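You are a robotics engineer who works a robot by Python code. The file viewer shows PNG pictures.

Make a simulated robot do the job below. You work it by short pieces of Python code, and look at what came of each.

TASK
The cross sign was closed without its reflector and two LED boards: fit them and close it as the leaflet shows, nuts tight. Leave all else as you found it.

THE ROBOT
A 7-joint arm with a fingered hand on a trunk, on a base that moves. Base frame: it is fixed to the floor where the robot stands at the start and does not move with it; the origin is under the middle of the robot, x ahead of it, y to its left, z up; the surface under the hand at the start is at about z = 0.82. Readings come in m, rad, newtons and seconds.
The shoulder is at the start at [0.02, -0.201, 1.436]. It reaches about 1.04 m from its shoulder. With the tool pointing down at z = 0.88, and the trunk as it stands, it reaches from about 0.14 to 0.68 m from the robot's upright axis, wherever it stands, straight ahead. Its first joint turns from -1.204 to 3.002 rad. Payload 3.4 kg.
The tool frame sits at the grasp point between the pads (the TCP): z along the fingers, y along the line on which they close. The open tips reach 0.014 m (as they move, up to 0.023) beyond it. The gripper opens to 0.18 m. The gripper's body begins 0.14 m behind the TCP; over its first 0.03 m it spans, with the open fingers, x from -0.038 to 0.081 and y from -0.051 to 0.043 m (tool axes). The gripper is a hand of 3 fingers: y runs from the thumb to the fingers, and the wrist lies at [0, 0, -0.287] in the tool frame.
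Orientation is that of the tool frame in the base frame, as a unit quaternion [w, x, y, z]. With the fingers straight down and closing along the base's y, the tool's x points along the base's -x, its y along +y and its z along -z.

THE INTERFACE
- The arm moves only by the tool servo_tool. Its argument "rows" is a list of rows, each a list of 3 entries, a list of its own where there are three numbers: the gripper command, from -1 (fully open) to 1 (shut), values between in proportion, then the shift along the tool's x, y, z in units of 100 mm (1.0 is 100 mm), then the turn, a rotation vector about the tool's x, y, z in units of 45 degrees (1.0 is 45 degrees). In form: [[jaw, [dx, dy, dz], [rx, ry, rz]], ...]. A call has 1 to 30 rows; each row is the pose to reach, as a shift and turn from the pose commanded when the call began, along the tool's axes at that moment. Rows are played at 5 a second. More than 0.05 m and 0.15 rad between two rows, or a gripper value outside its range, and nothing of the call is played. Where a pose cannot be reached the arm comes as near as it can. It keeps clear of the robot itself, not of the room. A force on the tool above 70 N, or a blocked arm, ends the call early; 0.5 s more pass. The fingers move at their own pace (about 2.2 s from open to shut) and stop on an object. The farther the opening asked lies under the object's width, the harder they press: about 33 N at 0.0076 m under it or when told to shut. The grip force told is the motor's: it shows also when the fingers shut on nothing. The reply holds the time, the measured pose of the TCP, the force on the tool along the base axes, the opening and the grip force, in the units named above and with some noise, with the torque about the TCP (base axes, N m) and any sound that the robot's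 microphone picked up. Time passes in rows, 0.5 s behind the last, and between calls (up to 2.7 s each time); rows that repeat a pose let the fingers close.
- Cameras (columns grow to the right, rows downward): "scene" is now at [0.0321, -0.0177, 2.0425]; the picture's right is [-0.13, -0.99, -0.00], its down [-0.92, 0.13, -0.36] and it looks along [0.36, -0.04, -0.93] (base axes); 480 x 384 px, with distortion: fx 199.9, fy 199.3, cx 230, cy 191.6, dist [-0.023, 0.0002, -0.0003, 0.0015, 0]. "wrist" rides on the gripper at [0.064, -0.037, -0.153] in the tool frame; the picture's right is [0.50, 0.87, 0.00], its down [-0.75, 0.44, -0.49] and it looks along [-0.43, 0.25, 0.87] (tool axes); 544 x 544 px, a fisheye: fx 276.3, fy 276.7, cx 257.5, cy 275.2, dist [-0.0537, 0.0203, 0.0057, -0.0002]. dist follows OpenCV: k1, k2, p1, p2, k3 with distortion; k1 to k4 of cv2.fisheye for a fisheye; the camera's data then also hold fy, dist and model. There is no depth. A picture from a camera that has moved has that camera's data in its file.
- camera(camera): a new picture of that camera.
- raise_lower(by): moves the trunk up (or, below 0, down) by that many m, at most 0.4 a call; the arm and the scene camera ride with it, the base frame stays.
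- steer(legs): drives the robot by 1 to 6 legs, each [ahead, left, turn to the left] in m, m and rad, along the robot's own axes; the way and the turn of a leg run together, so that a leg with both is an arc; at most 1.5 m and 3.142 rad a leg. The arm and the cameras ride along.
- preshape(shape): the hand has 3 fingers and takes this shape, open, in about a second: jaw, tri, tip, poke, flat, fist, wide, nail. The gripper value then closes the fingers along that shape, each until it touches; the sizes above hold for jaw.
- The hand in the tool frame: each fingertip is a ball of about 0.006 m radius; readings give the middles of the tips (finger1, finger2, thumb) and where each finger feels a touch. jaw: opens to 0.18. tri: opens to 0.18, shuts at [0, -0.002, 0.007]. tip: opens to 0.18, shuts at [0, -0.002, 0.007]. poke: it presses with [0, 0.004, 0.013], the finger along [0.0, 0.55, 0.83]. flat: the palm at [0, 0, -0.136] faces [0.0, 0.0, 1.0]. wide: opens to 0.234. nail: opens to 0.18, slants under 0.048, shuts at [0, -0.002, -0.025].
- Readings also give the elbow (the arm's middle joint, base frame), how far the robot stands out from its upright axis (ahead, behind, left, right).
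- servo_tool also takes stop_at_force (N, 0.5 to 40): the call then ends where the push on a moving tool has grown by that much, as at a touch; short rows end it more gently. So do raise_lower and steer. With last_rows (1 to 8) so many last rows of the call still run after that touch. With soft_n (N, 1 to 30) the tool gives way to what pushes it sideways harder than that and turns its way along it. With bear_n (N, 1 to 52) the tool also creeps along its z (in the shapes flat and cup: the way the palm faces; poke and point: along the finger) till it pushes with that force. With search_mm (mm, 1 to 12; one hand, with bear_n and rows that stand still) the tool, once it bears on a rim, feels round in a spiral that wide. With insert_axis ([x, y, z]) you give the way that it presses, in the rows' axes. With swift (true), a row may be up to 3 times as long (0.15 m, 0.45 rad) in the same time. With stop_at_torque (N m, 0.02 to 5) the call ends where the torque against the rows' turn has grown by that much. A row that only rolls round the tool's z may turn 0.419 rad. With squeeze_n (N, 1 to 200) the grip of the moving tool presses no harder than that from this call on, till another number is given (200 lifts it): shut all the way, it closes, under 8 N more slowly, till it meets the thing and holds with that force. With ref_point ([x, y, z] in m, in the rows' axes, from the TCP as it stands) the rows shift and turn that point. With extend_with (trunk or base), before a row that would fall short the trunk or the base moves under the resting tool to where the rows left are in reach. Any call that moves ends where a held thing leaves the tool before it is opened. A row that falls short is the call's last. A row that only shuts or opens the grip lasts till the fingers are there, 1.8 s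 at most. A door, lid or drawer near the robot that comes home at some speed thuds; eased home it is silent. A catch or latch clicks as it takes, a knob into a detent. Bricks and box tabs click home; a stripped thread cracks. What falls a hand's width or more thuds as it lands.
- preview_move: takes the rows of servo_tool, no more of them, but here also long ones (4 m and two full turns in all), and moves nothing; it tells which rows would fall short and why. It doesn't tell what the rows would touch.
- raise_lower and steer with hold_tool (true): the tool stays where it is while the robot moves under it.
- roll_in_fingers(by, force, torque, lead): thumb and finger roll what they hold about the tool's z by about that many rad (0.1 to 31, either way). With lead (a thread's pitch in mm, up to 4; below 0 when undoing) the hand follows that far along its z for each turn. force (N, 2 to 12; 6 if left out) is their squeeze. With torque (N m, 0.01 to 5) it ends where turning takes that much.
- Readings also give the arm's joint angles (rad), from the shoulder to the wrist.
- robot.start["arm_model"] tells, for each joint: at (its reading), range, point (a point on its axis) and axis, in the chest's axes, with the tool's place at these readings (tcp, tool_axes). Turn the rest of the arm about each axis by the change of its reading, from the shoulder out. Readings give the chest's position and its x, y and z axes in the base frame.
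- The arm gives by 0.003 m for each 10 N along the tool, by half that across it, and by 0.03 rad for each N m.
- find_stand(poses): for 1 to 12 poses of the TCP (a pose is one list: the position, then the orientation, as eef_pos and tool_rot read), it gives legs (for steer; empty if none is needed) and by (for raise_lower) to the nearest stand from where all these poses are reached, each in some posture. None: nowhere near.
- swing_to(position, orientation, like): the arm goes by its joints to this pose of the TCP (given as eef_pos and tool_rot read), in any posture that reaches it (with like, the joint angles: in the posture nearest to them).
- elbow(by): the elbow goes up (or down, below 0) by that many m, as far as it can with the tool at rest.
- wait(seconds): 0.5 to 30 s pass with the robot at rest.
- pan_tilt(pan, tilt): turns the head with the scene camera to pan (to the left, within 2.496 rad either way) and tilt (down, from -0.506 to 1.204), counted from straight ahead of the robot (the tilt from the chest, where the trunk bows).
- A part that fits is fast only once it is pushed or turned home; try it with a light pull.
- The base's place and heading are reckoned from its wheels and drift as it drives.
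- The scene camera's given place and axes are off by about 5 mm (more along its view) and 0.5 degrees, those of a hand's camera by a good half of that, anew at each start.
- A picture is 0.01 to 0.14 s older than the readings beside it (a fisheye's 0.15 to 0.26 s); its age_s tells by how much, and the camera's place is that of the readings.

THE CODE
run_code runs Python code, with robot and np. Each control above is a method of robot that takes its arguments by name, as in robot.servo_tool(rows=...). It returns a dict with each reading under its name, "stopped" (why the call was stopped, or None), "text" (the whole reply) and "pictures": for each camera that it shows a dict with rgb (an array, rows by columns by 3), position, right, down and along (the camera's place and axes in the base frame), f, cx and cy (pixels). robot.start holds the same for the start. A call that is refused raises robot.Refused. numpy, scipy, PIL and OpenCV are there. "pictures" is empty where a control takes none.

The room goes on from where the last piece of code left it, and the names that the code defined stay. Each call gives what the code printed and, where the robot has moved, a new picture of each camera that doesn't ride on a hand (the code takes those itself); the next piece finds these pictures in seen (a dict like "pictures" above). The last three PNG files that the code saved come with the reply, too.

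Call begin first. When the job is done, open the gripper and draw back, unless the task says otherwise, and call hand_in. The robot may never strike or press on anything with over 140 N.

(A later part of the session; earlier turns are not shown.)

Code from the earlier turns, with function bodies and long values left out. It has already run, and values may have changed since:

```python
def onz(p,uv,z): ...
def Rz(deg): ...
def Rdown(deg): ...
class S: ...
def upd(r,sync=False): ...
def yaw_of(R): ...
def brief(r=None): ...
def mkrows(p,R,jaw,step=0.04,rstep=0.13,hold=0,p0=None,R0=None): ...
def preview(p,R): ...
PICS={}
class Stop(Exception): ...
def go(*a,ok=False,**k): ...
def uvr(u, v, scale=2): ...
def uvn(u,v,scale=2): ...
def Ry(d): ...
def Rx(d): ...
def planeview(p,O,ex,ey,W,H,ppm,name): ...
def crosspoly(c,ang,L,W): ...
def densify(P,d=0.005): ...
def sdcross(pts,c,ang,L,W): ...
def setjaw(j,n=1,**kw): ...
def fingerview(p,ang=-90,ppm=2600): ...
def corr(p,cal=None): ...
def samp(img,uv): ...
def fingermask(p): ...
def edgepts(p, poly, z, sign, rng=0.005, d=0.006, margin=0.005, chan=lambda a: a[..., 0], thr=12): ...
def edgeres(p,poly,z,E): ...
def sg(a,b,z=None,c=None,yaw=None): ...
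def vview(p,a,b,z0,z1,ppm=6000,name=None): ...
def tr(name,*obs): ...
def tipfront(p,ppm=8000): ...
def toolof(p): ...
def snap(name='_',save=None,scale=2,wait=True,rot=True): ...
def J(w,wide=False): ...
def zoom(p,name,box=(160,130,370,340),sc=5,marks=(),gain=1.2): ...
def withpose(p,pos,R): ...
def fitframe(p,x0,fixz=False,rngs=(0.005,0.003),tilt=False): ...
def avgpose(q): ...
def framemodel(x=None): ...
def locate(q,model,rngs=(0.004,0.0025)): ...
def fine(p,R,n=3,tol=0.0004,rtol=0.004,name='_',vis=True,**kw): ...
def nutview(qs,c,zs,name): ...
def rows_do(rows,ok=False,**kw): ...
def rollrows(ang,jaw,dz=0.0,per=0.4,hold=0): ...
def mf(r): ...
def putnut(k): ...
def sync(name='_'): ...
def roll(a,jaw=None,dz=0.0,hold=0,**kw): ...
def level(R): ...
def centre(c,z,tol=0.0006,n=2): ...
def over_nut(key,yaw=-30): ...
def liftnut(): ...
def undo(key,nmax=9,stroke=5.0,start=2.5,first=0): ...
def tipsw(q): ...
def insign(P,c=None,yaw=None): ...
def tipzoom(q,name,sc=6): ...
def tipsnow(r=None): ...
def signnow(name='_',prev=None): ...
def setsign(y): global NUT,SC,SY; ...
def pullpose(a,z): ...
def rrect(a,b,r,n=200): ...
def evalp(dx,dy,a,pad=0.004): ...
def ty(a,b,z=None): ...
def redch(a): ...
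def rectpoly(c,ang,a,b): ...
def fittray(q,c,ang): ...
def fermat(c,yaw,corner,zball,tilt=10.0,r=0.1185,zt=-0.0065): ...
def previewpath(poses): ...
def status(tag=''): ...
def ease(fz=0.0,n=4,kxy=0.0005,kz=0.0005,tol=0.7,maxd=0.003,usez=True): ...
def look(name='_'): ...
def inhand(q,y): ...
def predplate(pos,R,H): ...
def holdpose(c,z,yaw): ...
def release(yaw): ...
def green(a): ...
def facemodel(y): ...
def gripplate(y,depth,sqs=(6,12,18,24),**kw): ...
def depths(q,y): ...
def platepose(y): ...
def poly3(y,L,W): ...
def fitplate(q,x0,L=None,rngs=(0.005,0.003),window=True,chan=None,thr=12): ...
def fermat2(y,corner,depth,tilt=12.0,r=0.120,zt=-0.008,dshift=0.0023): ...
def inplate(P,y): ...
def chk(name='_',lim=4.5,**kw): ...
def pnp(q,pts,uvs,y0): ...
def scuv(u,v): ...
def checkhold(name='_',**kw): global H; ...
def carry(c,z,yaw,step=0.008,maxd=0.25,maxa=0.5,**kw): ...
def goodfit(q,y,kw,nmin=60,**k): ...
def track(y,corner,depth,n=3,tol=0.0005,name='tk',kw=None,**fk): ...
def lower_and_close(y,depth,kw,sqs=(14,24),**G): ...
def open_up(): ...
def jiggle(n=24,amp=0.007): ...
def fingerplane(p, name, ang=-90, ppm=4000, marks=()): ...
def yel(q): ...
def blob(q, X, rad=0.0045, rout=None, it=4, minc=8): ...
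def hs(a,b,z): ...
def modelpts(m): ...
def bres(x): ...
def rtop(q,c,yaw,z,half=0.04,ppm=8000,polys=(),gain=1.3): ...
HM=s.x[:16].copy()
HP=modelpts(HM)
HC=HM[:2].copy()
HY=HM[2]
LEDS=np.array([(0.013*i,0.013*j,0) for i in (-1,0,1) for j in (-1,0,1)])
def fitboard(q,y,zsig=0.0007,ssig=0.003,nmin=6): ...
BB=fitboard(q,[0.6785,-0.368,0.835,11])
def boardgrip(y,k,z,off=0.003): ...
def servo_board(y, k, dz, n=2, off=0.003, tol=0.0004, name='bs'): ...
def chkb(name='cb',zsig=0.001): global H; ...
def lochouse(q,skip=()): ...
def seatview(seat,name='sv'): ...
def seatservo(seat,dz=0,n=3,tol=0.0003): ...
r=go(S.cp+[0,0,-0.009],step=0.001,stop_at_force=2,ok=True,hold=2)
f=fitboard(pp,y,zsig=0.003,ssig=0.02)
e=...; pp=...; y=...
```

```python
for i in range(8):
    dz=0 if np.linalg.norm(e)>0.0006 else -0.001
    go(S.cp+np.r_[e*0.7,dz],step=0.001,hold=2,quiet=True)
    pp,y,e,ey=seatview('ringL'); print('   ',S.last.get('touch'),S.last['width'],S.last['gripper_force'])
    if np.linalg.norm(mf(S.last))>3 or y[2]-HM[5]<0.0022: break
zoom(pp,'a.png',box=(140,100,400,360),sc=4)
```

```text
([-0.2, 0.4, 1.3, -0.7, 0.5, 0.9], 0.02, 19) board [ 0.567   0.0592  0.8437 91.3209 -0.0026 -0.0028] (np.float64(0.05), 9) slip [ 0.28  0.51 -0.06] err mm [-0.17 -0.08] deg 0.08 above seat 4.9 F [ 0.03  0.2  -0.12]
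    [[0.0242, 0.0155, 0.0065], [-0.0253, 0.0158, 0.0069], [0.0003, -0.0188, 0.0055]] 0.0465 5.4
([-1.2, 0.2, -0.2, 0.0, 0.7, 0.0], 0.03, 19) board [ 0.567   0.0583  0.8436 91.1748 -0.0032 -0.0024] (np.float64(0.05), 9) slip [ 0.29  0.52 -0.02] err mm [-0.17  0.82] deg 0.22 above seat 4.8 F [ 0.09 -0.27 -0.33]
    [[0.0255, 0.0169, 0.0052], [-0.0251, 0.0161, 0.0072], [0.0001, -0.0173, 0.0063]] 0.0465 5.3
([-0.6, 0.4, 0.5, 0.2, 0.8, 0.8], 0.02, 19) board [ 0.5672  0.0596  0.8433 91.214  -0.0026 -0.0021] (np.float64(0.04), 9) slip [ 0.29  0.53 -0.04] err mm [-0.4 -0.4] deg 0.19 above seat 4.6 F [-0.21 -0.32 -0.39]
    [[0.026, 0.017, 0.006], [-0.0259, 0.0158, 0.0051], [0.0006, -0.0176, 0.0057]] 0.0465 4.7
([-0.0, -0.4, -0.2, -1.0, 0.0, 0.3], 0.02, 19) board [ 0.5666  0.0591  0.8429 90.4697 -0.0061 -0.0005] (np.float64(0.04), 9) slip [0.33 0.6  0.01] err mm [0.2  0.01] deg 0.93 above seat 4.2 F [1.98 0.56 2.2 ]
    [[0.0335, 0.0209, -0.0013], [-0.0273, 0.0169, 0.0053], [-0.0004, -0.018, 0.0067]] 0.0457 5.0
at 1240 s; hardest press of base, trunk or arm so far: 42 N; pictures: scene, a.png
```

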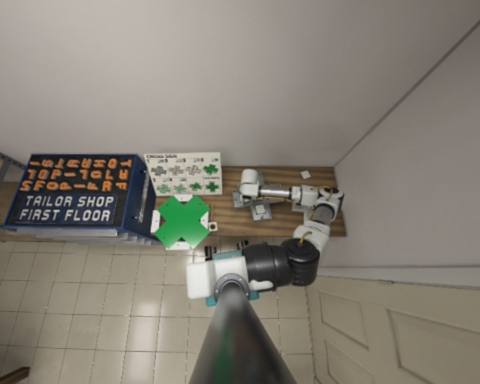

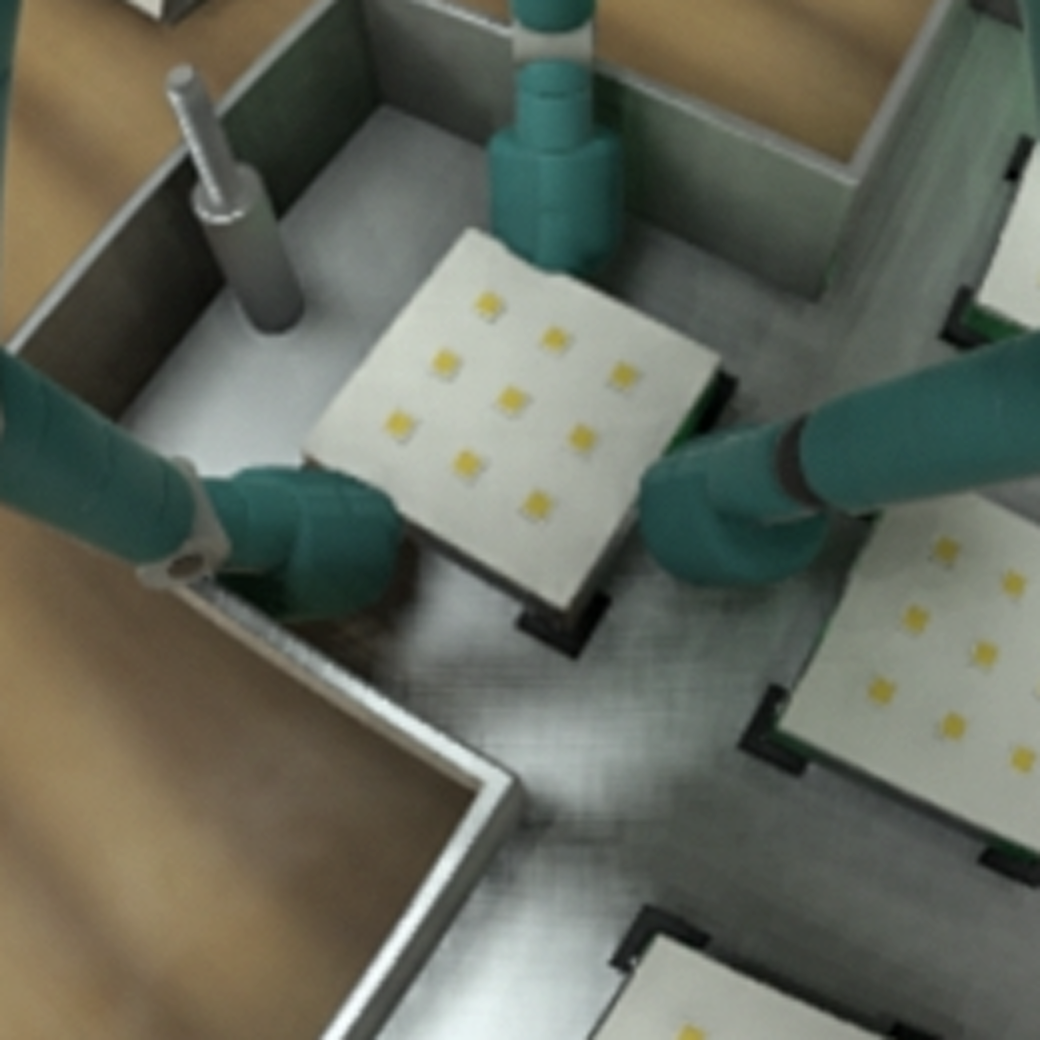

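```python
go(S.cp+[0.0002,0,0.001],step=0.001,hold=2,quiet=True)
pp,y=seatservo('ringL',n=3,tol=0.00045)
assert np.linalg.norm(HP['ringL'][:2]-y[:2])<0.0006
r=setjaw(J(0.060),4); status('open'); print(r['text'][-400:])
q=look('b5'); pp=lochouse(q,skip=('ringL',)); f=fitboard(pp,np.r_[y[:2],HM[5]+0.002,y[3]],zsig=0.003,ssig=0.05); print(f,(f[0][:3]-np.r_[HP['ringL'][:2],HM[5]])*1000)
zoom(pp,'a.png',box=(140,100,400,360),sc=4)
```

```text
([0.0, -0.0, -0.6, -0.1, -0.1, -0.8], 0.01, 19) board [ 0.5668  0.0595  0.8429 91.5706 -0.0061 -0.0016] (np.float64(0.04), 9) slip [0.12 0.52 0.  ] err mm [-0.01 -0.38] deg -0.17 above seat 4.2 F [1.69 0.72 0.78]
open w 0.0631 gf 0.0 F [ 0.9  -1.49  3.05] T [0.19, 0.06, 0.0] 
    tips [[0.0323, 0.02, 0.0076], [-0.0334, 0.0202, 0.0073], [-0.0004, -0.0357, 0.0066]] 
    touch [[0.0518, 0.0289, -0.013], [-0.0517, 0.029, -0.0144], None]
s z of: [4.538, -2.967]
trunk travel left (down, up): [-0.527, 0.016]
robot x, y, heading: [0.1395, 0.2069, -0.003]
stands out: [0.498, 0.289, 0.269, 0.532]
chest position: [0.1445, 0.2025, 1.4216]
chest axes: [[1.0, 0.0017, -0.0021], [-0.0017, 1.0, 0.0048], [0.0021, -0.0048, 1.0]]
head pan, tilt: [-0.134, 1.201]
hardest press of base, trunk or arm so far: 42 N
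stops so far: 4, the hardest at 75 N
(array([ 0.56716604,  0.06117662,  0.84030682, 91.84816371, -0.00202785,  0.08677523]), np.float64(0.03), 9) [0.35770666 2.02563909 1.57652716]
at 1244 s; hardest press of base, trunk or arm so far: 42 N; pictures: scene, a.png
```

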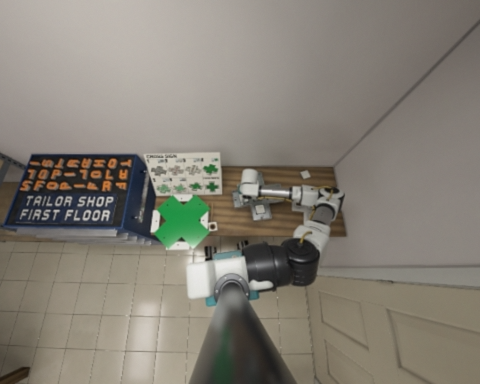

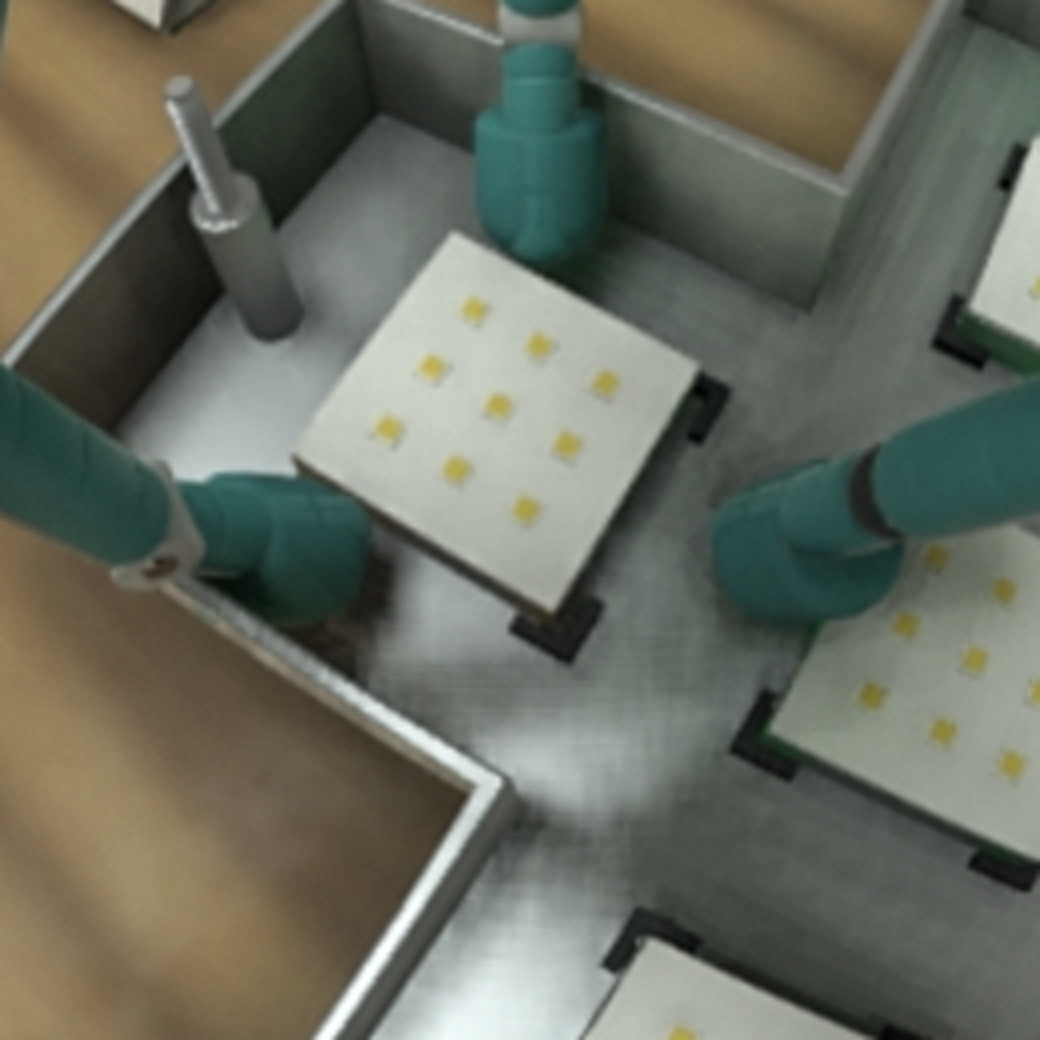

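```python
yb=f[0].copy()
r=go(S.cp+[0,0,0.022],step=0.002,hold=1,stop_at_force=8); print(r.get('touch'))
setjaw(J(0.016),5)
go(np.r_[S.cp[:2]+(yb[:2]+[0,-0.001]-S.last['eef_pos'][:2]),S.cp[2]],step=0.002,hold=1)
q=look('b6'); pp=lochouse(q,skip=('ringL',)); print(pp['fit'],pp['eef'],inplate(tipsw(pp),yb).tolist())
zoom(pp,'a.png',box=(140,100,400,360),sc=4)
```

```text
t=1247 pos [0.5676 0.0516 0.8667] yaw 1.6 z [ 0.002  0.    -1.   ] F [0.8, -0.1, 0.5] T [0.01, 0.01, 0.0] w 0.0691 gf 0.1 stop None snd 
None
t=1251 pos [0.5664 0.0611 0.8685] yaw 1.6 z [ 0.002  0.    -1.   ] F [0.0, 0.1, 0.5] T [-0.03, -0.02, 0.01] w 0.0153 gf 0.1 stop None snd 
([-0.1, -0.0, 0.3, -0.3, 0.2, -0.1], 0.02, 22) [0.56604703 0.0614574  0.86876037] [[10.2, 13.2, 20.8], [9.4, -11.4, 20.7], [-12.9, 0.9, 22.6]]
at 1251 s; hardest press of base, trunk or arm so far: 42 N; pictures: scene, a.png
```

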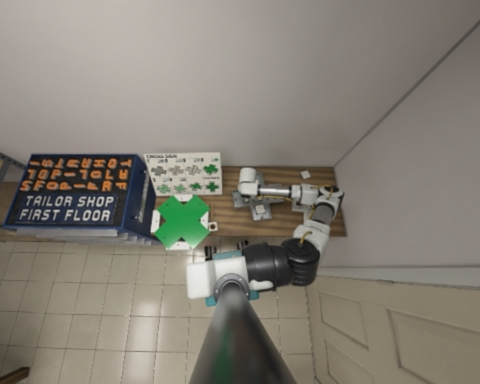

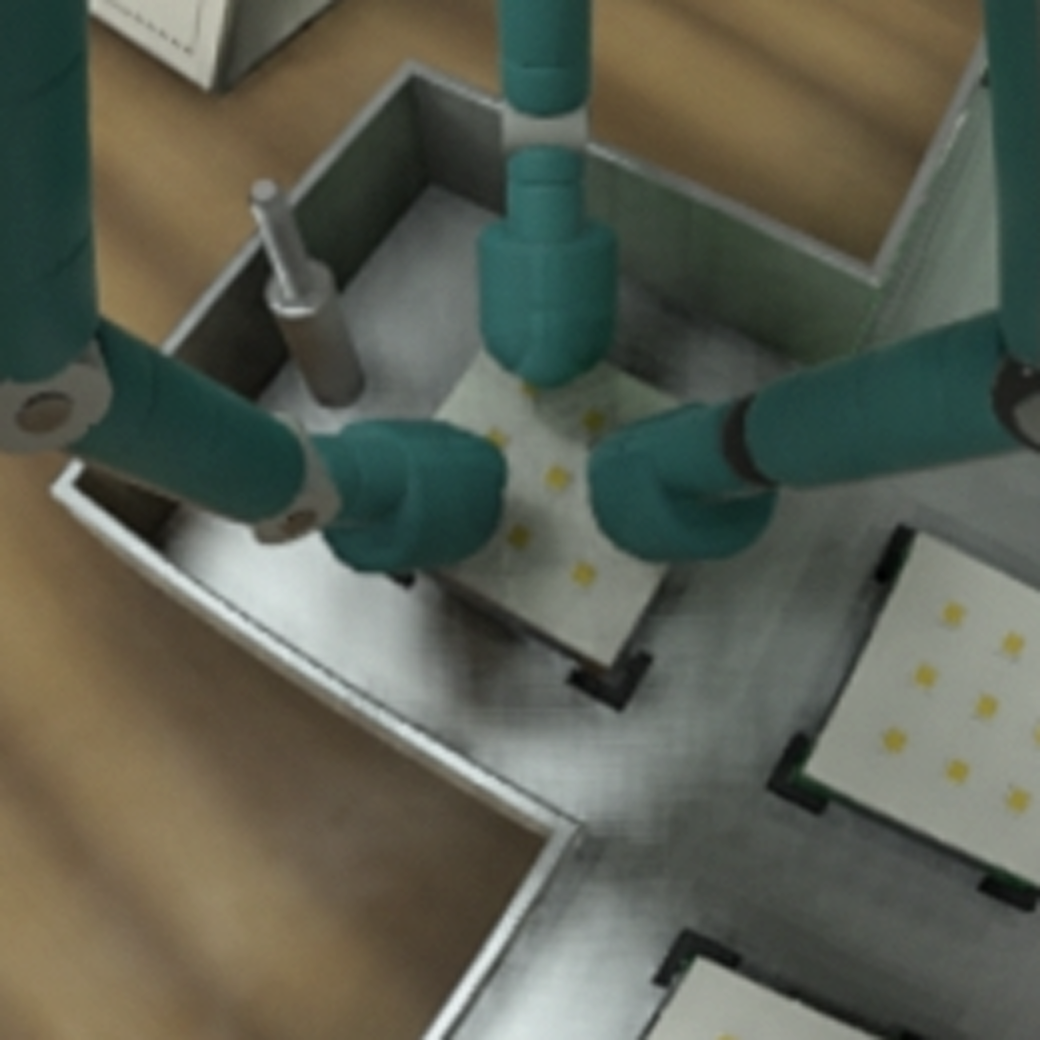

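```python
go(S.cp+[0.0007,-0.001,-0.010],step=0.003,stop_at_force=2,hold=1)
r=go(S.cp+[0,0,-0.008],step=0.001,stop_at_force=2,ok=True,hold=1); print(r.get('touch'))
go(S.cp+[0,0,-0.0005],step=0.001,hold=3,quiet=True); print(mf(S.last),S.last.get('touch'),S.last['eef_pos'])
for i in range(4):
    r=go(S.cp+[0,-0.001,-0.0002],step=0.001,hold=3,quiet=True); print(mf(r),r.get('touch'),r['eef_pos'],[l for l in r['text'].split('\n') if 'sound' in l or 'heard' in l])
    if np.linalg.norm(mf(r))>7: break
q=look('b7'); pp=lochouse(q,skip=('ringL',))
zoom(pp,'a.png',box=(140,100,400,360),sc=4)
```

```text
t=1252 pos [0.5668 0.0601 0.8596] yaw 1.6 z [ 0.  0. -1.] F [-0.4, 0.3, -0.4] T [0.0, 0.03, -0.03] w 0.0153 gf 0.1 stop None snd 
t=1254 pos [0.5678 0.0582 0.8539] yaw 1.6 z [ 0.  0. -1.] F [0.1, -0.7, 0.8] T [0.03, 0.0, -0.05] w 0.0154 gf 0.1 stop stopped in row 8: the force on the tool changed by as much as was asked; the commanded pose now lies on the row's line, as far along as the tool got snd 
[[0.0105, 0.0102, 0.015], None, None]
[ 0.31 -0.23  0.61] None [0.5666, 0.0603, 0.8541]
[-0.07  0.58  1.91] [[0.0095, 0.0115, 0.0137], [-0.0098, 0.011, 0.0138], None] [0.5662, 0.0582, 0.855] []
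[-0.14  0.85  2.57] [[0.0104, 0.0103, 0.0147], [-0.0098, 0.0102, 0.0131], None] [0.5664, 0.0579, 0.855] []
[-0.54  1.07  3.86] [[0.011, 0.011, 0.0153], [-0.0092, 0.0096, 0.015], None] [0.5672, 0.0572, 0.8546] []
[0.39 0.84 2.87] [[0.0099, 0.0096, 0.0134], [-0.0104, 0.0108, 0.014], None] [0.5674, 0.0562, 0.8534] []
at 1260 s; hardest press of base, trunk or arm so far: 42 N; pictures: scene, a.png
```

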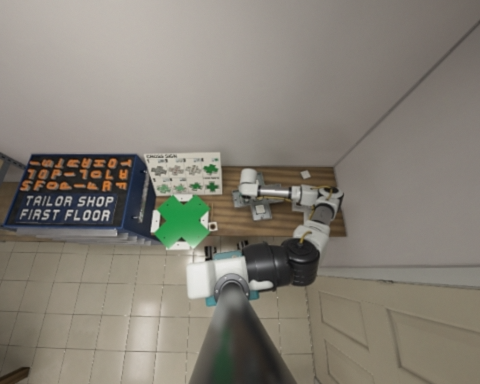

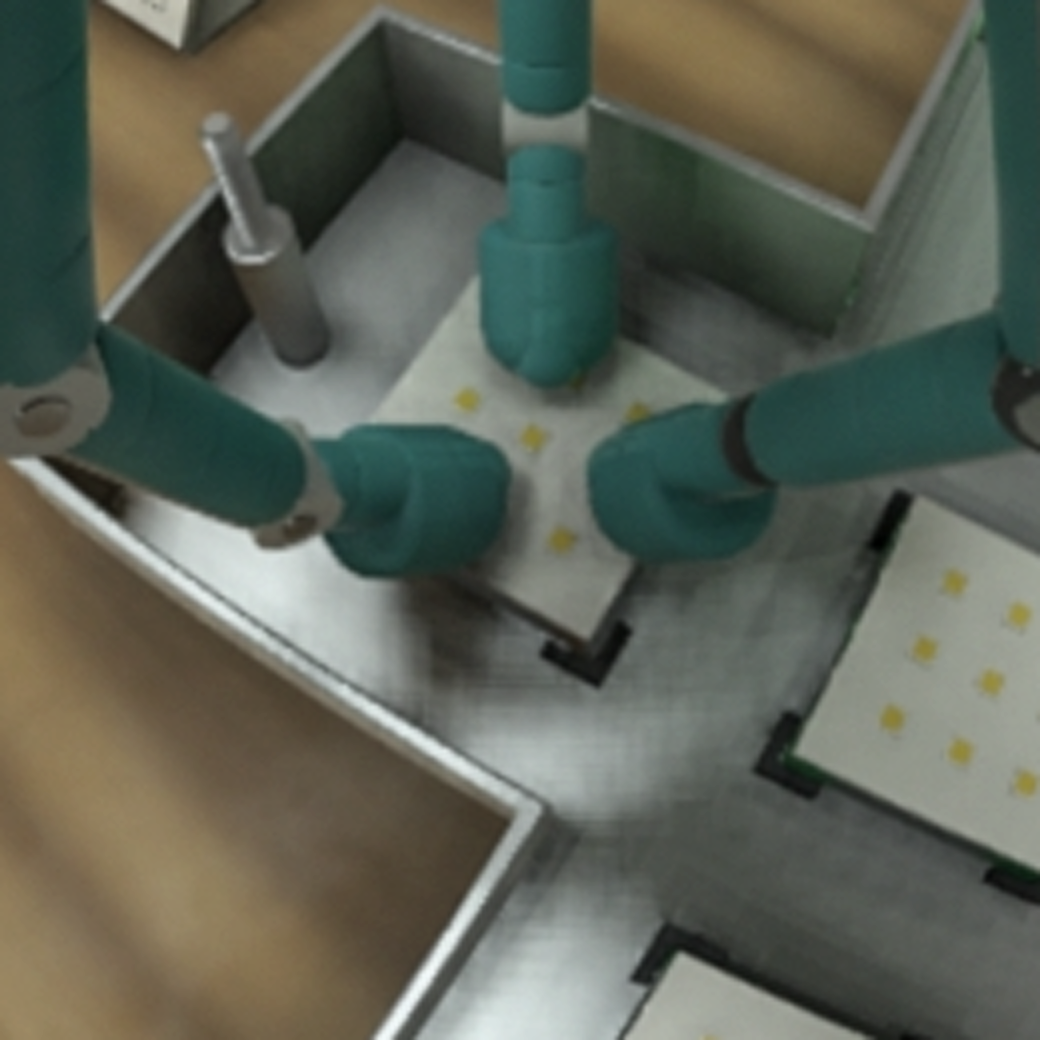

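```python
def snd(r): return [l for l in r['text'].split('\n') if any(w in l.lower() for w in ('sound','heard','click','thud','crack'))]
def ledoff(pp,seat,yb):
    out=[]; c,Rp=platepose(yb); fm=fingermask(pp)
    for L in LEDS:
        X=c+Rp@L; u=blob(pp,X,0.005)
        if u is not None: out.append(np.round((onz(pp,u,X[2]).ravel()[:2]-X[:2])*1000,1).tolist())
    return out
print(ledoff(pp,'ringL',yb))
for i in range(4):
    r=go(S.cp+[0,-0.0008,-0.0001],step=0.001,hold=3,quiet=True); print(mf(r),r.get('touch'),r['eef_pos'],snd(r))
    pp=lochouse(look('b7'),skip=('ringL',)); print(ledoff(pp,'ringL',yb))
    if np.linalg.norm(mf(r))>6 or mf(r)[2]<0.8 or mf(r)[1]>2.5: break
zoom(pp,'a.png',box=(140,100,400,360),sc=4)
```

```text
[[0.4, -0.4], [0.1, -0.8], [-0.5, -2.3], [0.0, -0.8], [-0.1, -0.8]]
[0.05 0.67 3.49] [None, [-0.0099, 0.0109, 0.0151], None] [0.5674, 0.0553, 0.8545] []
[[-0.1, -2.5], [-0.3, -2.4], [-0.6, -2.9], [-0.9, -3.3]]
[ 0.12  0.1  -0.17] None [0.5677, 0.0547, 0.8519] []
[[-0.3, -2.3], [-1.6, -1.1], [-0.2, -2.4], [-0.7, -2.8], [-0.9, -3.3]]
at 1263 s; hardest press of base, trunk or arm so far: 42 N; pictures: scene, a.png
```

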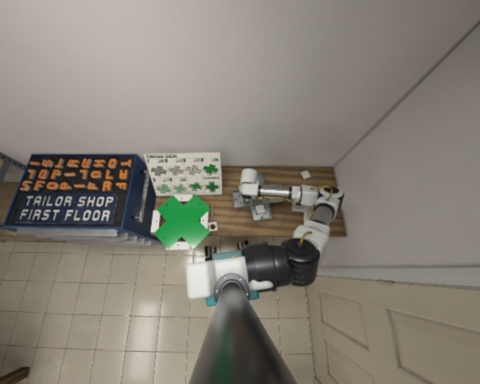

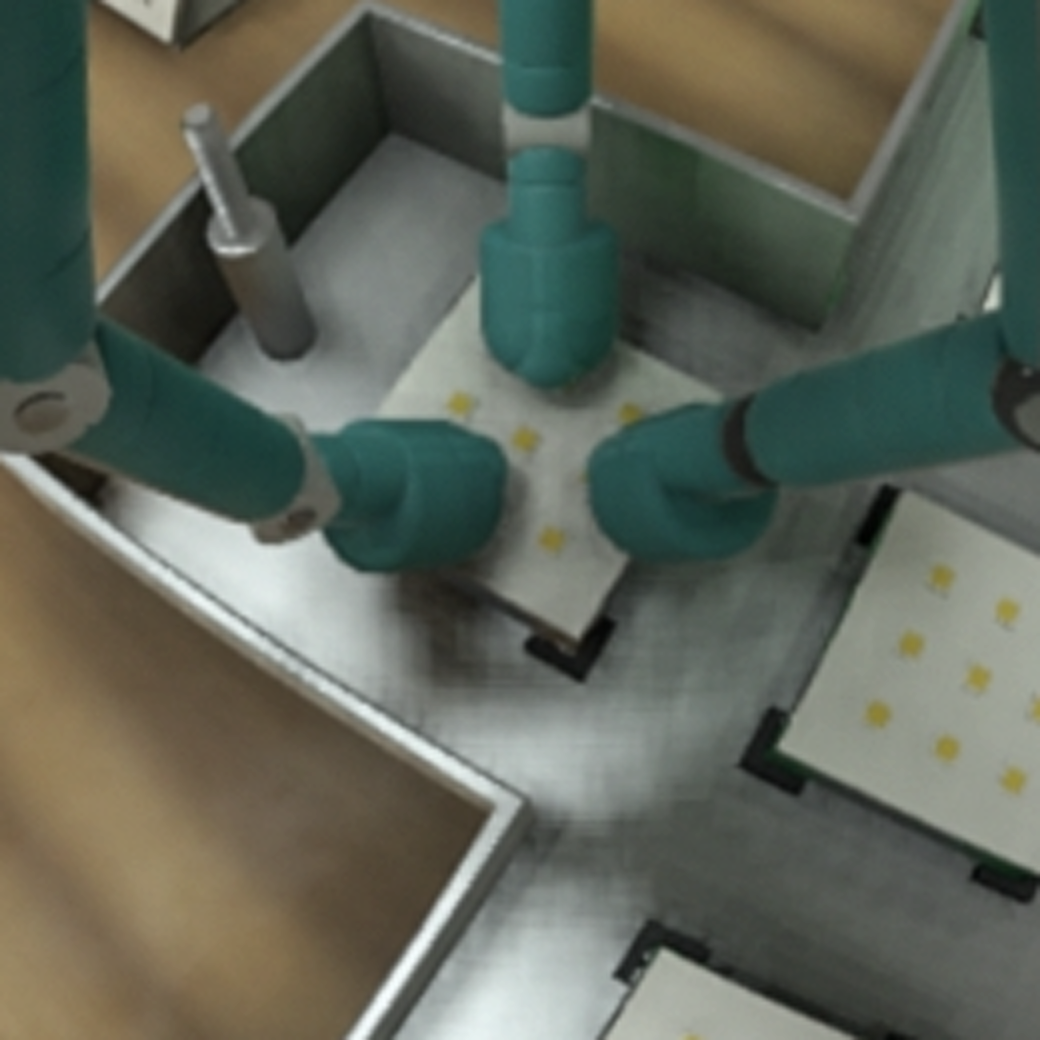

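```python
go(S.cp+[0,0.003,0.025],step=0.005,hold=0,quiet=True); setjaw(J(0.07),5)
q=look('b8'); pp=lochouse(q,skip=('ringL',)); f=fitboard(pp,np.r_[HP['ringL'][:2],HM[5],HY+90],zsig=0.003,ssig=0.05); print(pp['fit'],f,(f[0][:3]-np.r_[HP['ringL'][:2],HM[5]])*1000)
fc=fitboard(pp,np.r_[HC,HM[5],HY],zsig=0.003,ssig=0.05); print(fc)
zoom(pp,'a.png',box=(140,100,400,360),sc=4)
```

```text
([-1.0, -0.2, 0.4, 0.1, 0.1, 0.4], 0.02, 22) (array([ 0.56735954,  0.0588804 ,  0.8381933 , 91.34351968,  0.00376043, -0.00297897]), np.float64(0.04), 9) [ 0.55120144 -0.27058412 -0.53699381]
(array([ 0.56916723, -0.02680214,  0.83792166,  1.37941308,  0.00635884, -0.00369601]), np.float64(0.02), 8)
at 1267 s; hardest press of base, trunk or arm so far: 42 N; pictures: scene, a.png
```

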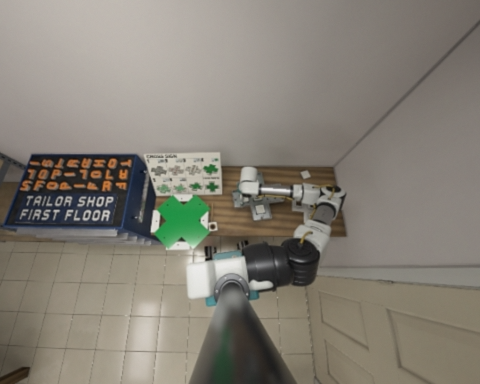

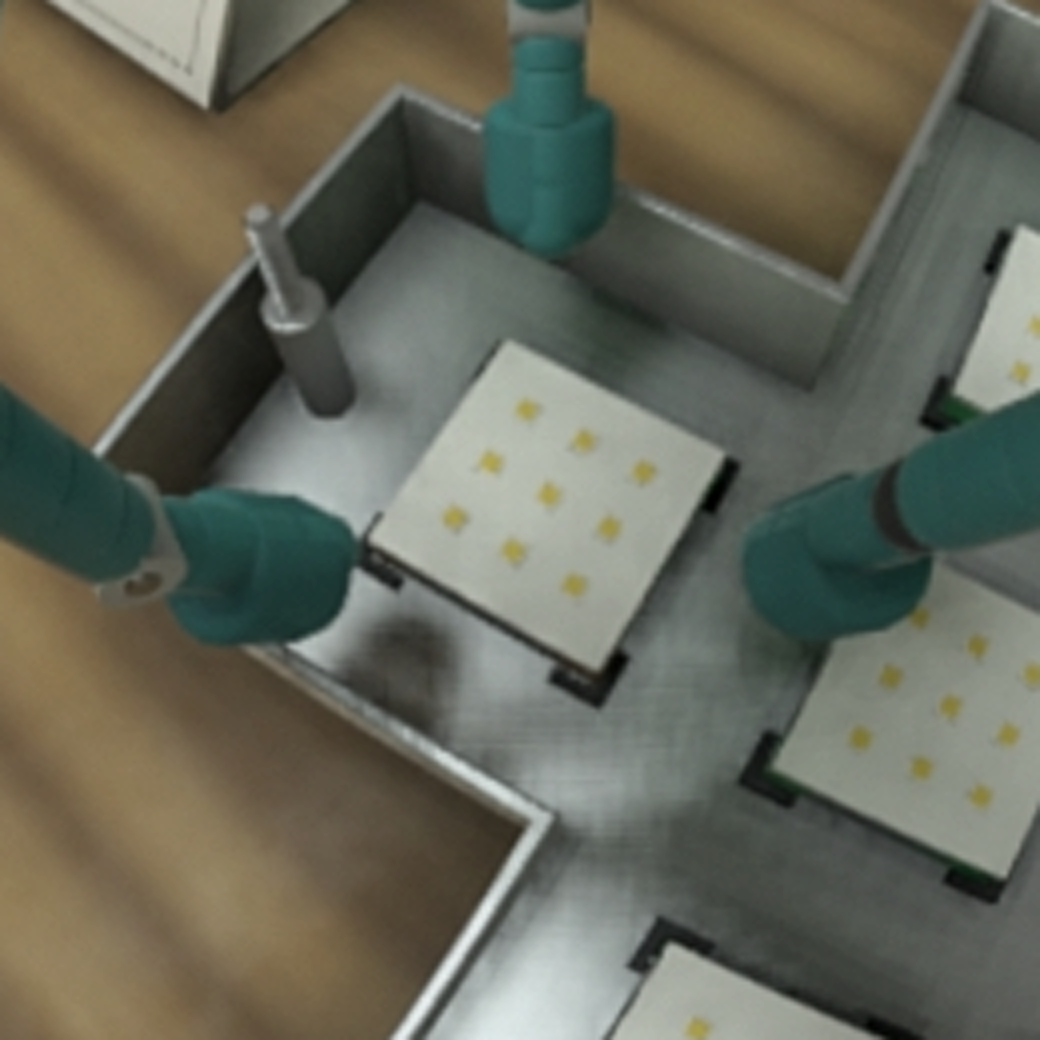

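```python
def pressboard(c,F=8):
    setjaw(J(0.016),5)
    go(np.r_[np.array(c[:2])+S.cp[:2]-S.last['eef_pos'][:2],0.858],step=0.004,stop_at_force=2,hold=1,quiet=True)
    r=go(S.cp+[0,0,-0.011],step=0.001,stop_at_force=F,ok=True,hold=1); print(r.get('touch'),snd(r))
    go(S.cp+[0,0,0.03],step=0.004,hold=0,quiet=True)
pressboard(HP['ringL']); setjaw(J(0.074),5)
q=look('b9'); pp=lochouse(q,skip=('ringL',)); f=fitboard(pp,np.r_[HP['ringL'][:2],HM[5],HY+90],zsig=0.003,ssig=0.05); print(pp['fit'],f)
BL=fitboard(pp,np.r_[HP['ringL'][:2],HM[5],HY],zsig=0.0001,ssig=0.0005)[0]; print(BL)
del HP['ringL']
c,Rp=platepose(BL)
for i,L in enumerate(LEDS): HP['L%d'%i]=c+Rp@L
go(S.cp+[0,0,0.045],step=0.015,hold=0,quiet=True)
go(np.array([0.60,-0.18,0.93]),Rdown(-60),step=0.025,rstep=0.1,hold=0,quiet=True)
previewpath([(np.array([0.655,-0.36,0.90]),Rdown(-78.7)),(np.array([0.675,-0.37,0.86]),Rdown(-78.7)),(np.array([0.675,-0.37,0.834]),Rdown(-78.7))])
go(np.array([0.655,-0.365,0.89]),Rdown(-78.7),step=0.01,hold=2,stop_at_force=5); q=look('b10'); print(S.last['elbow'],S.last['joint angles'])
BB=fitboard(q,BB[0],zsig=0.002); print(BB)
zoom(q,'a.png',box=(0,0,544,544),sc=2)
```

```text
t=1274 pos [0.5668 0.0577 0.8517] yaw 1.6 z [ 0.002  0.    -1.   ] F [-0.2, -0.2, 1.1] T [0.04, 0.0, 0.01] w 0.0163 gf 0.0 stop stopped in row 13: the force on the tool changed by as much as was asked; the commanded pose now lies on the row's line, as far along as the tool got snd 
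[[0.012, 0.0071, 0.0147], [-0.0116, 0.007, 0.0149], None] ['heard: snap']
([-0.8, -0.3, 1.0, 0.1, 0.5, 0.3], 0.02, 21) (array([ 0.56692419,  0.05921284,  0.83828198, 91.41014758,  0.00247924,  0.00185466]), np.float64(0.03), 9)
[ 0.56679141  0.0591216   0.83871195  1.40862866 -0.00000718 -0.00000475]
every row is in reach
fingertips at the last pose, as now bent (base frame): [[0.69, -0.327, 0.826], [0.705, -0.401, 0.826], [0.634, -0.377, 0.827]]
t=1291 pos [ 0.6562 -0.3632  0.8906] yaw -78.8 z [-0.003  0.003 -1.   ] F [-0.6, -1.3, -0.1] T [0.01, -0.02, -0.04] w 0.0734 gf 0.1 stop None snd 
[0.3089, -0.3286, 1.3084] [0.853, 1.15, -1.204, 1.374, 1.342, -1.227, 0.016]
(array([ 0.67846318, -0.37151689,  0.83356575, 11.09267607, -0.00017552,  0.00169635]), np.float64(0.03), 9)
at 1291 s; hardest press of base, trunk or arm so far: 42 N; pictures: scene, a.png
```

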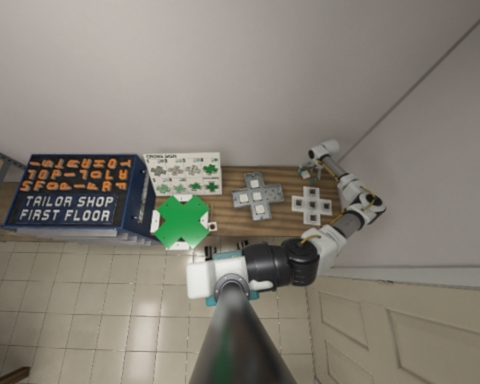

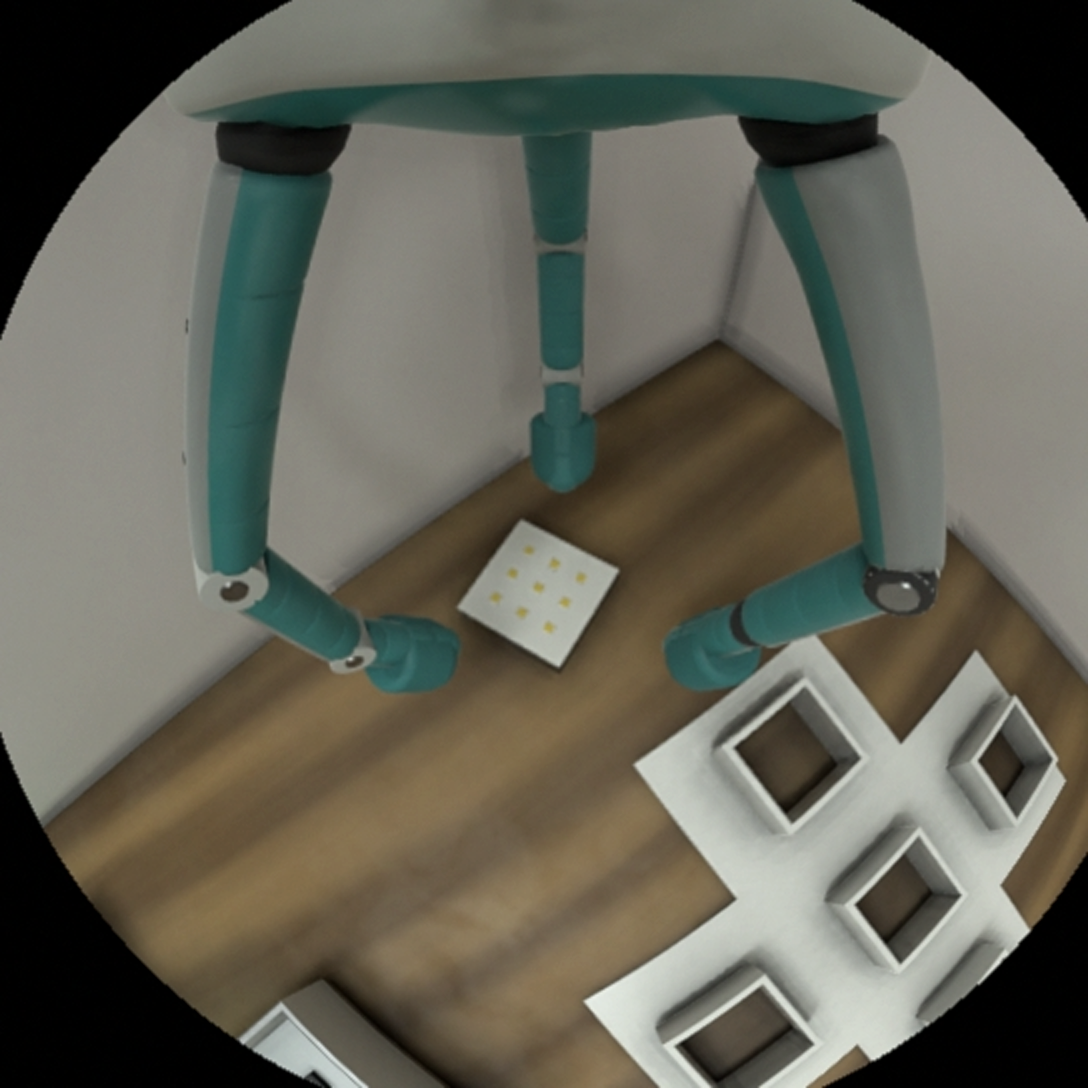

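```python
setjaw(J(0.069),3)
p,R=boardgrip(BB[0],-1,0.856,off=0.005)
go(np.r_[p[:2]-[0.008,0],0.865],R,step=0.004,stop_at_force=2.5,hold=0)
go(p,R,step=0.002,stop_at_force=2.5,hold=1)
q,y=servo_board(BB[0],-1,0.021,off=0.005)
go(S.cp+[0,0,-(q['eef'][2]-y[2]-0.008)],step=0.002,stop_at_force=2,hold=1)
q,y=servo_board(y,-1,0.0045,off=0.005)
zoom(q,'a.png',box=(140,100,400,360),sc=4)
```

```text
t=1295 pos [ 0.6662 -0.3712  0.8651] yaw -78.6 z [ 0.  0. -1.] F [-0.7, 0.5, -0.5] T [-0.01, 0.02, 0.0] w 0.0692 gf 0.0 stop None snd 
t=1297 pos [ 0.6752 -0.372   0.8557] yaw -78.7 z [-0.001 -0.002 -1.   ] F [0.7, -0.5, -0.2] T [-0.05, 0.01, 0.03] w 0.0692 gf 0.2 stop None snd 
servo 2 [ 0.25 -0.3  -0.42] [-1.7 -3.1 -1.1] [ 0.6783 -0.3716  0.8331 11.2738 -0.0002  0.0008] (np.float64(0.05), 9) [[16.1, 35.2, 14.5], [15.0, -34.5, 13.8], [-46.2, 0.1, 14.7]]
t=1302 pos [ 0.6738 -0.3722  0.8402] yaw -78.7 z [-0.003  0.003 -1.   ] F [0.3, -1.5, 0.0] T [-0.01, 0.0, 0.04] w 0.0693 gf 0.1 stop None snd 
servo 2 [ 0.48 -0.2  -0.49] [-2.1 -4.3 -1.2] [ 0.6782 -0.3721  0.8323 11.2332 -0.0008  0.001 ] (np.float64(0.02), 9) [[15.8, 35.1, -1.9], [14.8, -34.6, -2.6], [-46.5, 0.1, -1.7]]
at 1305 s; hardest press of base, trunk or arm so far: 42 N; pictures: scene, a.png
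```

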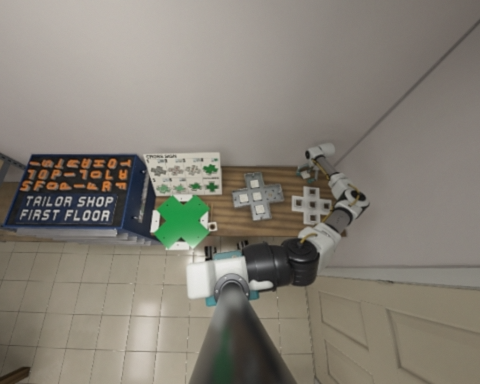

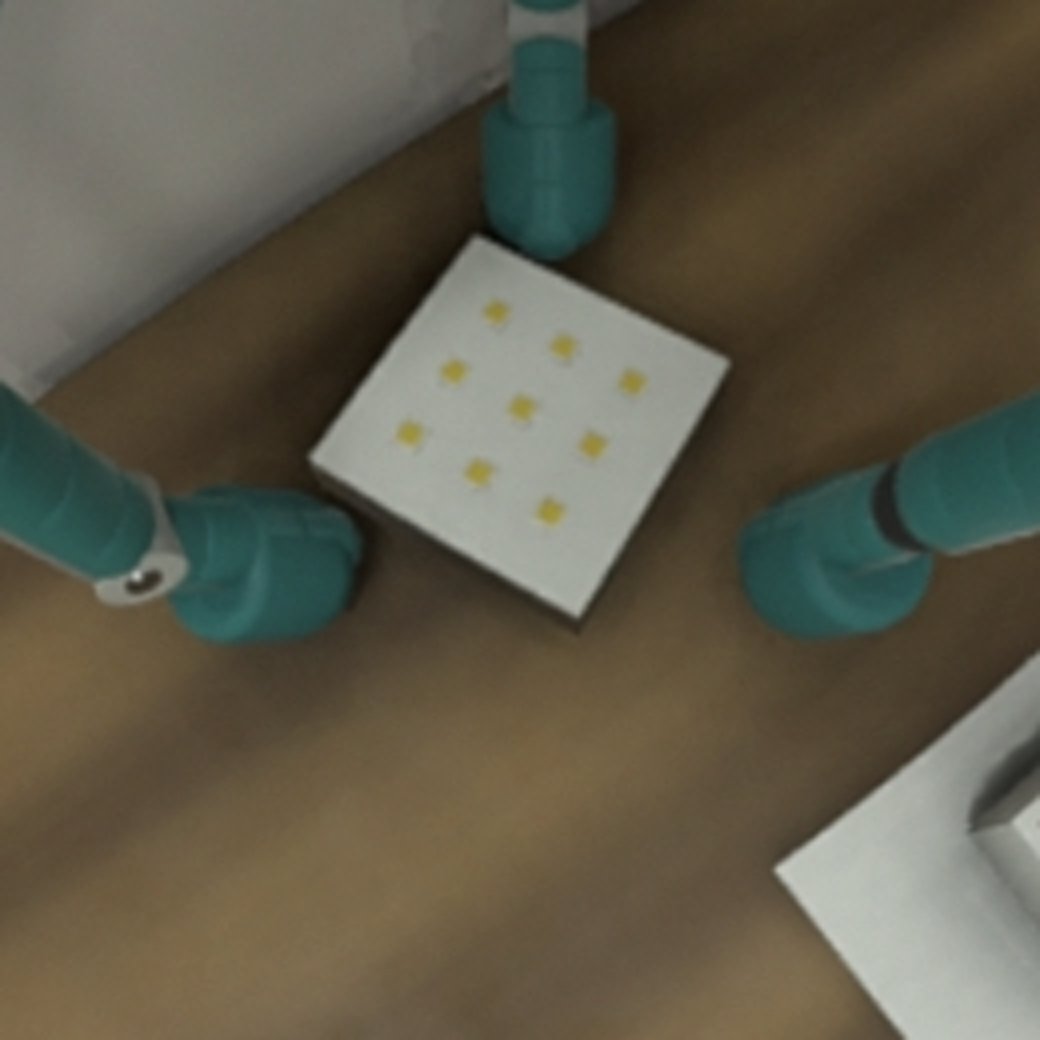

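```python
r=setjaw(1,15,squeeze_n=5); status('closed')
q=look('b11'); f=fitboard(q,y,zsig=0.002); print(f,q['eef'],inplate(tipsw(q),f[0]).tolist())
y=f[0].copy(); y[4:]=0; H=inhand(q,y); H0=H
assert 0.04<r['width']<0.052
go(S.cp+[-0.003,0,0.010],step=0.003,hold=1); q,y=chkb()
go(S.cp+[-0.015,0.005,0.01],step=0.005,hold=5); q,y=chkb()
```

```text
closed w 0.0436 gf 5.1 F [ 0.03 -0.11 -0.03] T [0.02, 0.0, 0.0] 
    tips [[0.0295, 0.0165, 0.0064], [-0.0289, 0.0158, 0.0072], [-0.0004, -0.021, 0.007]] 
    touch [[0.0247, 0.0155, 0.0072], [-0.0251, 0.0172, 0.0075], [-0.0003, -0.0174, 0.0069]]
(array([ 0.6821519 , -0.37024001,  0.83286377, 10.86809027, -0.00114617,  0.00122809]), np.float64(0.03), 9) [ 0.67376433 -0.37206573  0.83770151] [[7.7, 29.4, -1.5], [7.4, -29.0, -2.5], [-29.6, -0.8, -2.1]]
t=1311 pos [ 0.671  -0.3717  0.8468] yaw -78.6 z [-0.004  0.001 -1.   ] F [0.8, 0.4, -0.3] T [-0.01, 0.0, -0.03] w 0.0436 gf 5.3 stop None snd 
board [ 0.6802 -0.3699  0.8423 11.1056 -0.0032 -0.0019] (np.float64(0.03), 9) slip [-0.05  0.21  0.21] [0.1 5.  2.6] w 0.0436 F [ 0.1   0.03 -0.24] [[7.5, 29.7, -1.3], [8.2, -28.9, -1.8], [-29.8, -0.6, -2.0]]
t=1313 pos [ 0.6551 -0.3674  0.8572] yaw -78.6 z [-0.003  0.003 -1.   ] F [-0.6, 0.7, 0.1] T [-0.01, 0.01, 0.02] w 0.044 gf 5.1 stop None snd 
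board [ 0.6638 -0.3653  0.8522 10.72   -0.0083 -0.0009] (np.float64(0.02), 9) slip [ 0.02 -0.01 -0.13] [ 1.7  3.5 -5.3] w 0.0429 F [-0.46  0.23 -0.46] [[7.4, 29.7, -1.4], [9.6, -28.7, -1.7], [-31.3, -0.3, -2.9]]
at 1314 s; hardest press of base, trunk or arm so far: 42 N; pictures: scene
```

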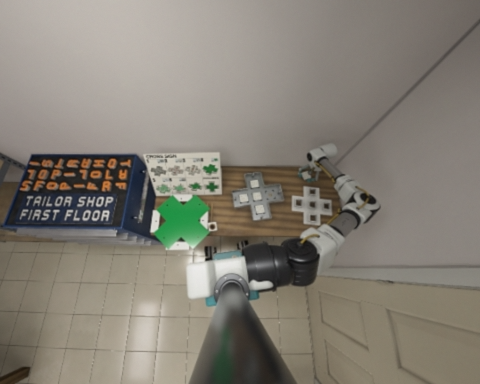

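```python
q=PICS['cb']; y=predplate(q['eef'],q['R'],H); H=inhand(q,np.r_[y[:4],0,0])
go(S.cp+[-0.03,0.03,0.07],step=0.008,hold=0,quiet=True)
go(np.array([0.58,-0.19,0.927]),Rdown(-130),step=0.012,rstep=0.06,hold=0,quiet=True)
p,R=holdpose(HP['ringR'],0.918,HY-90); print(p,yaw_of(R),R[:,2])
go(p,R,step=0.012,rstep=0.06,hold=2); print(S.last['joint angles'])
pp,y=seatservo('ringR',n=1)
zoom(pp,'a.png',box=(100,60,440,400),sc=3)
```

```text
[ 0.57058211 -0.10357445  0.92291218] -177.98625377424102 [ 0.00257826  0.0032213  -0.99999149]
t=1324 pos [ 0.5705 -0.1015  0.9235] yaw -177.8 z [ 0.002  0.008 -1.   ] F [-0.5, -0.5, -0.5] T [0.02, 0.0, -0.03] w 0.0425 gf 4.9 stop None snd 
[0.691, 1.14, -1.161, 2.133, 1.063, -1.41, 2.491]
([0.3, 0.2, 0.2, 0.1, -0.2, 1.2], 0.03, 28) board [  0.5713  -0.1103   0.9185 -88.0831  -0.001    0.0045] (np.float64(0.04), 9) slip [ 0.08  0.05 -0.09] err mm [-0.35 -2.07] deg -0.52 above seat 79.8 F [-0.28  0.05 -0.82]
([-0.1, 1.2, -0.2, 0.3, -0.2, -0.1], 0.02, 27) board [  0.5713  -0.1116   0.9183 -88.8427   0.0013  -0.001 ] (np.float64(0.03), 9) slip [ 0.08  0.05 -0.08] err mm [-0.29 -0.72] deg 0.24 above seat 79.5 F [ 0.03  0.28 -0.6 ]
at 1326 s; hardest press of base, trunk or arm so far: 42 N; pictures: scene, a.png
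```

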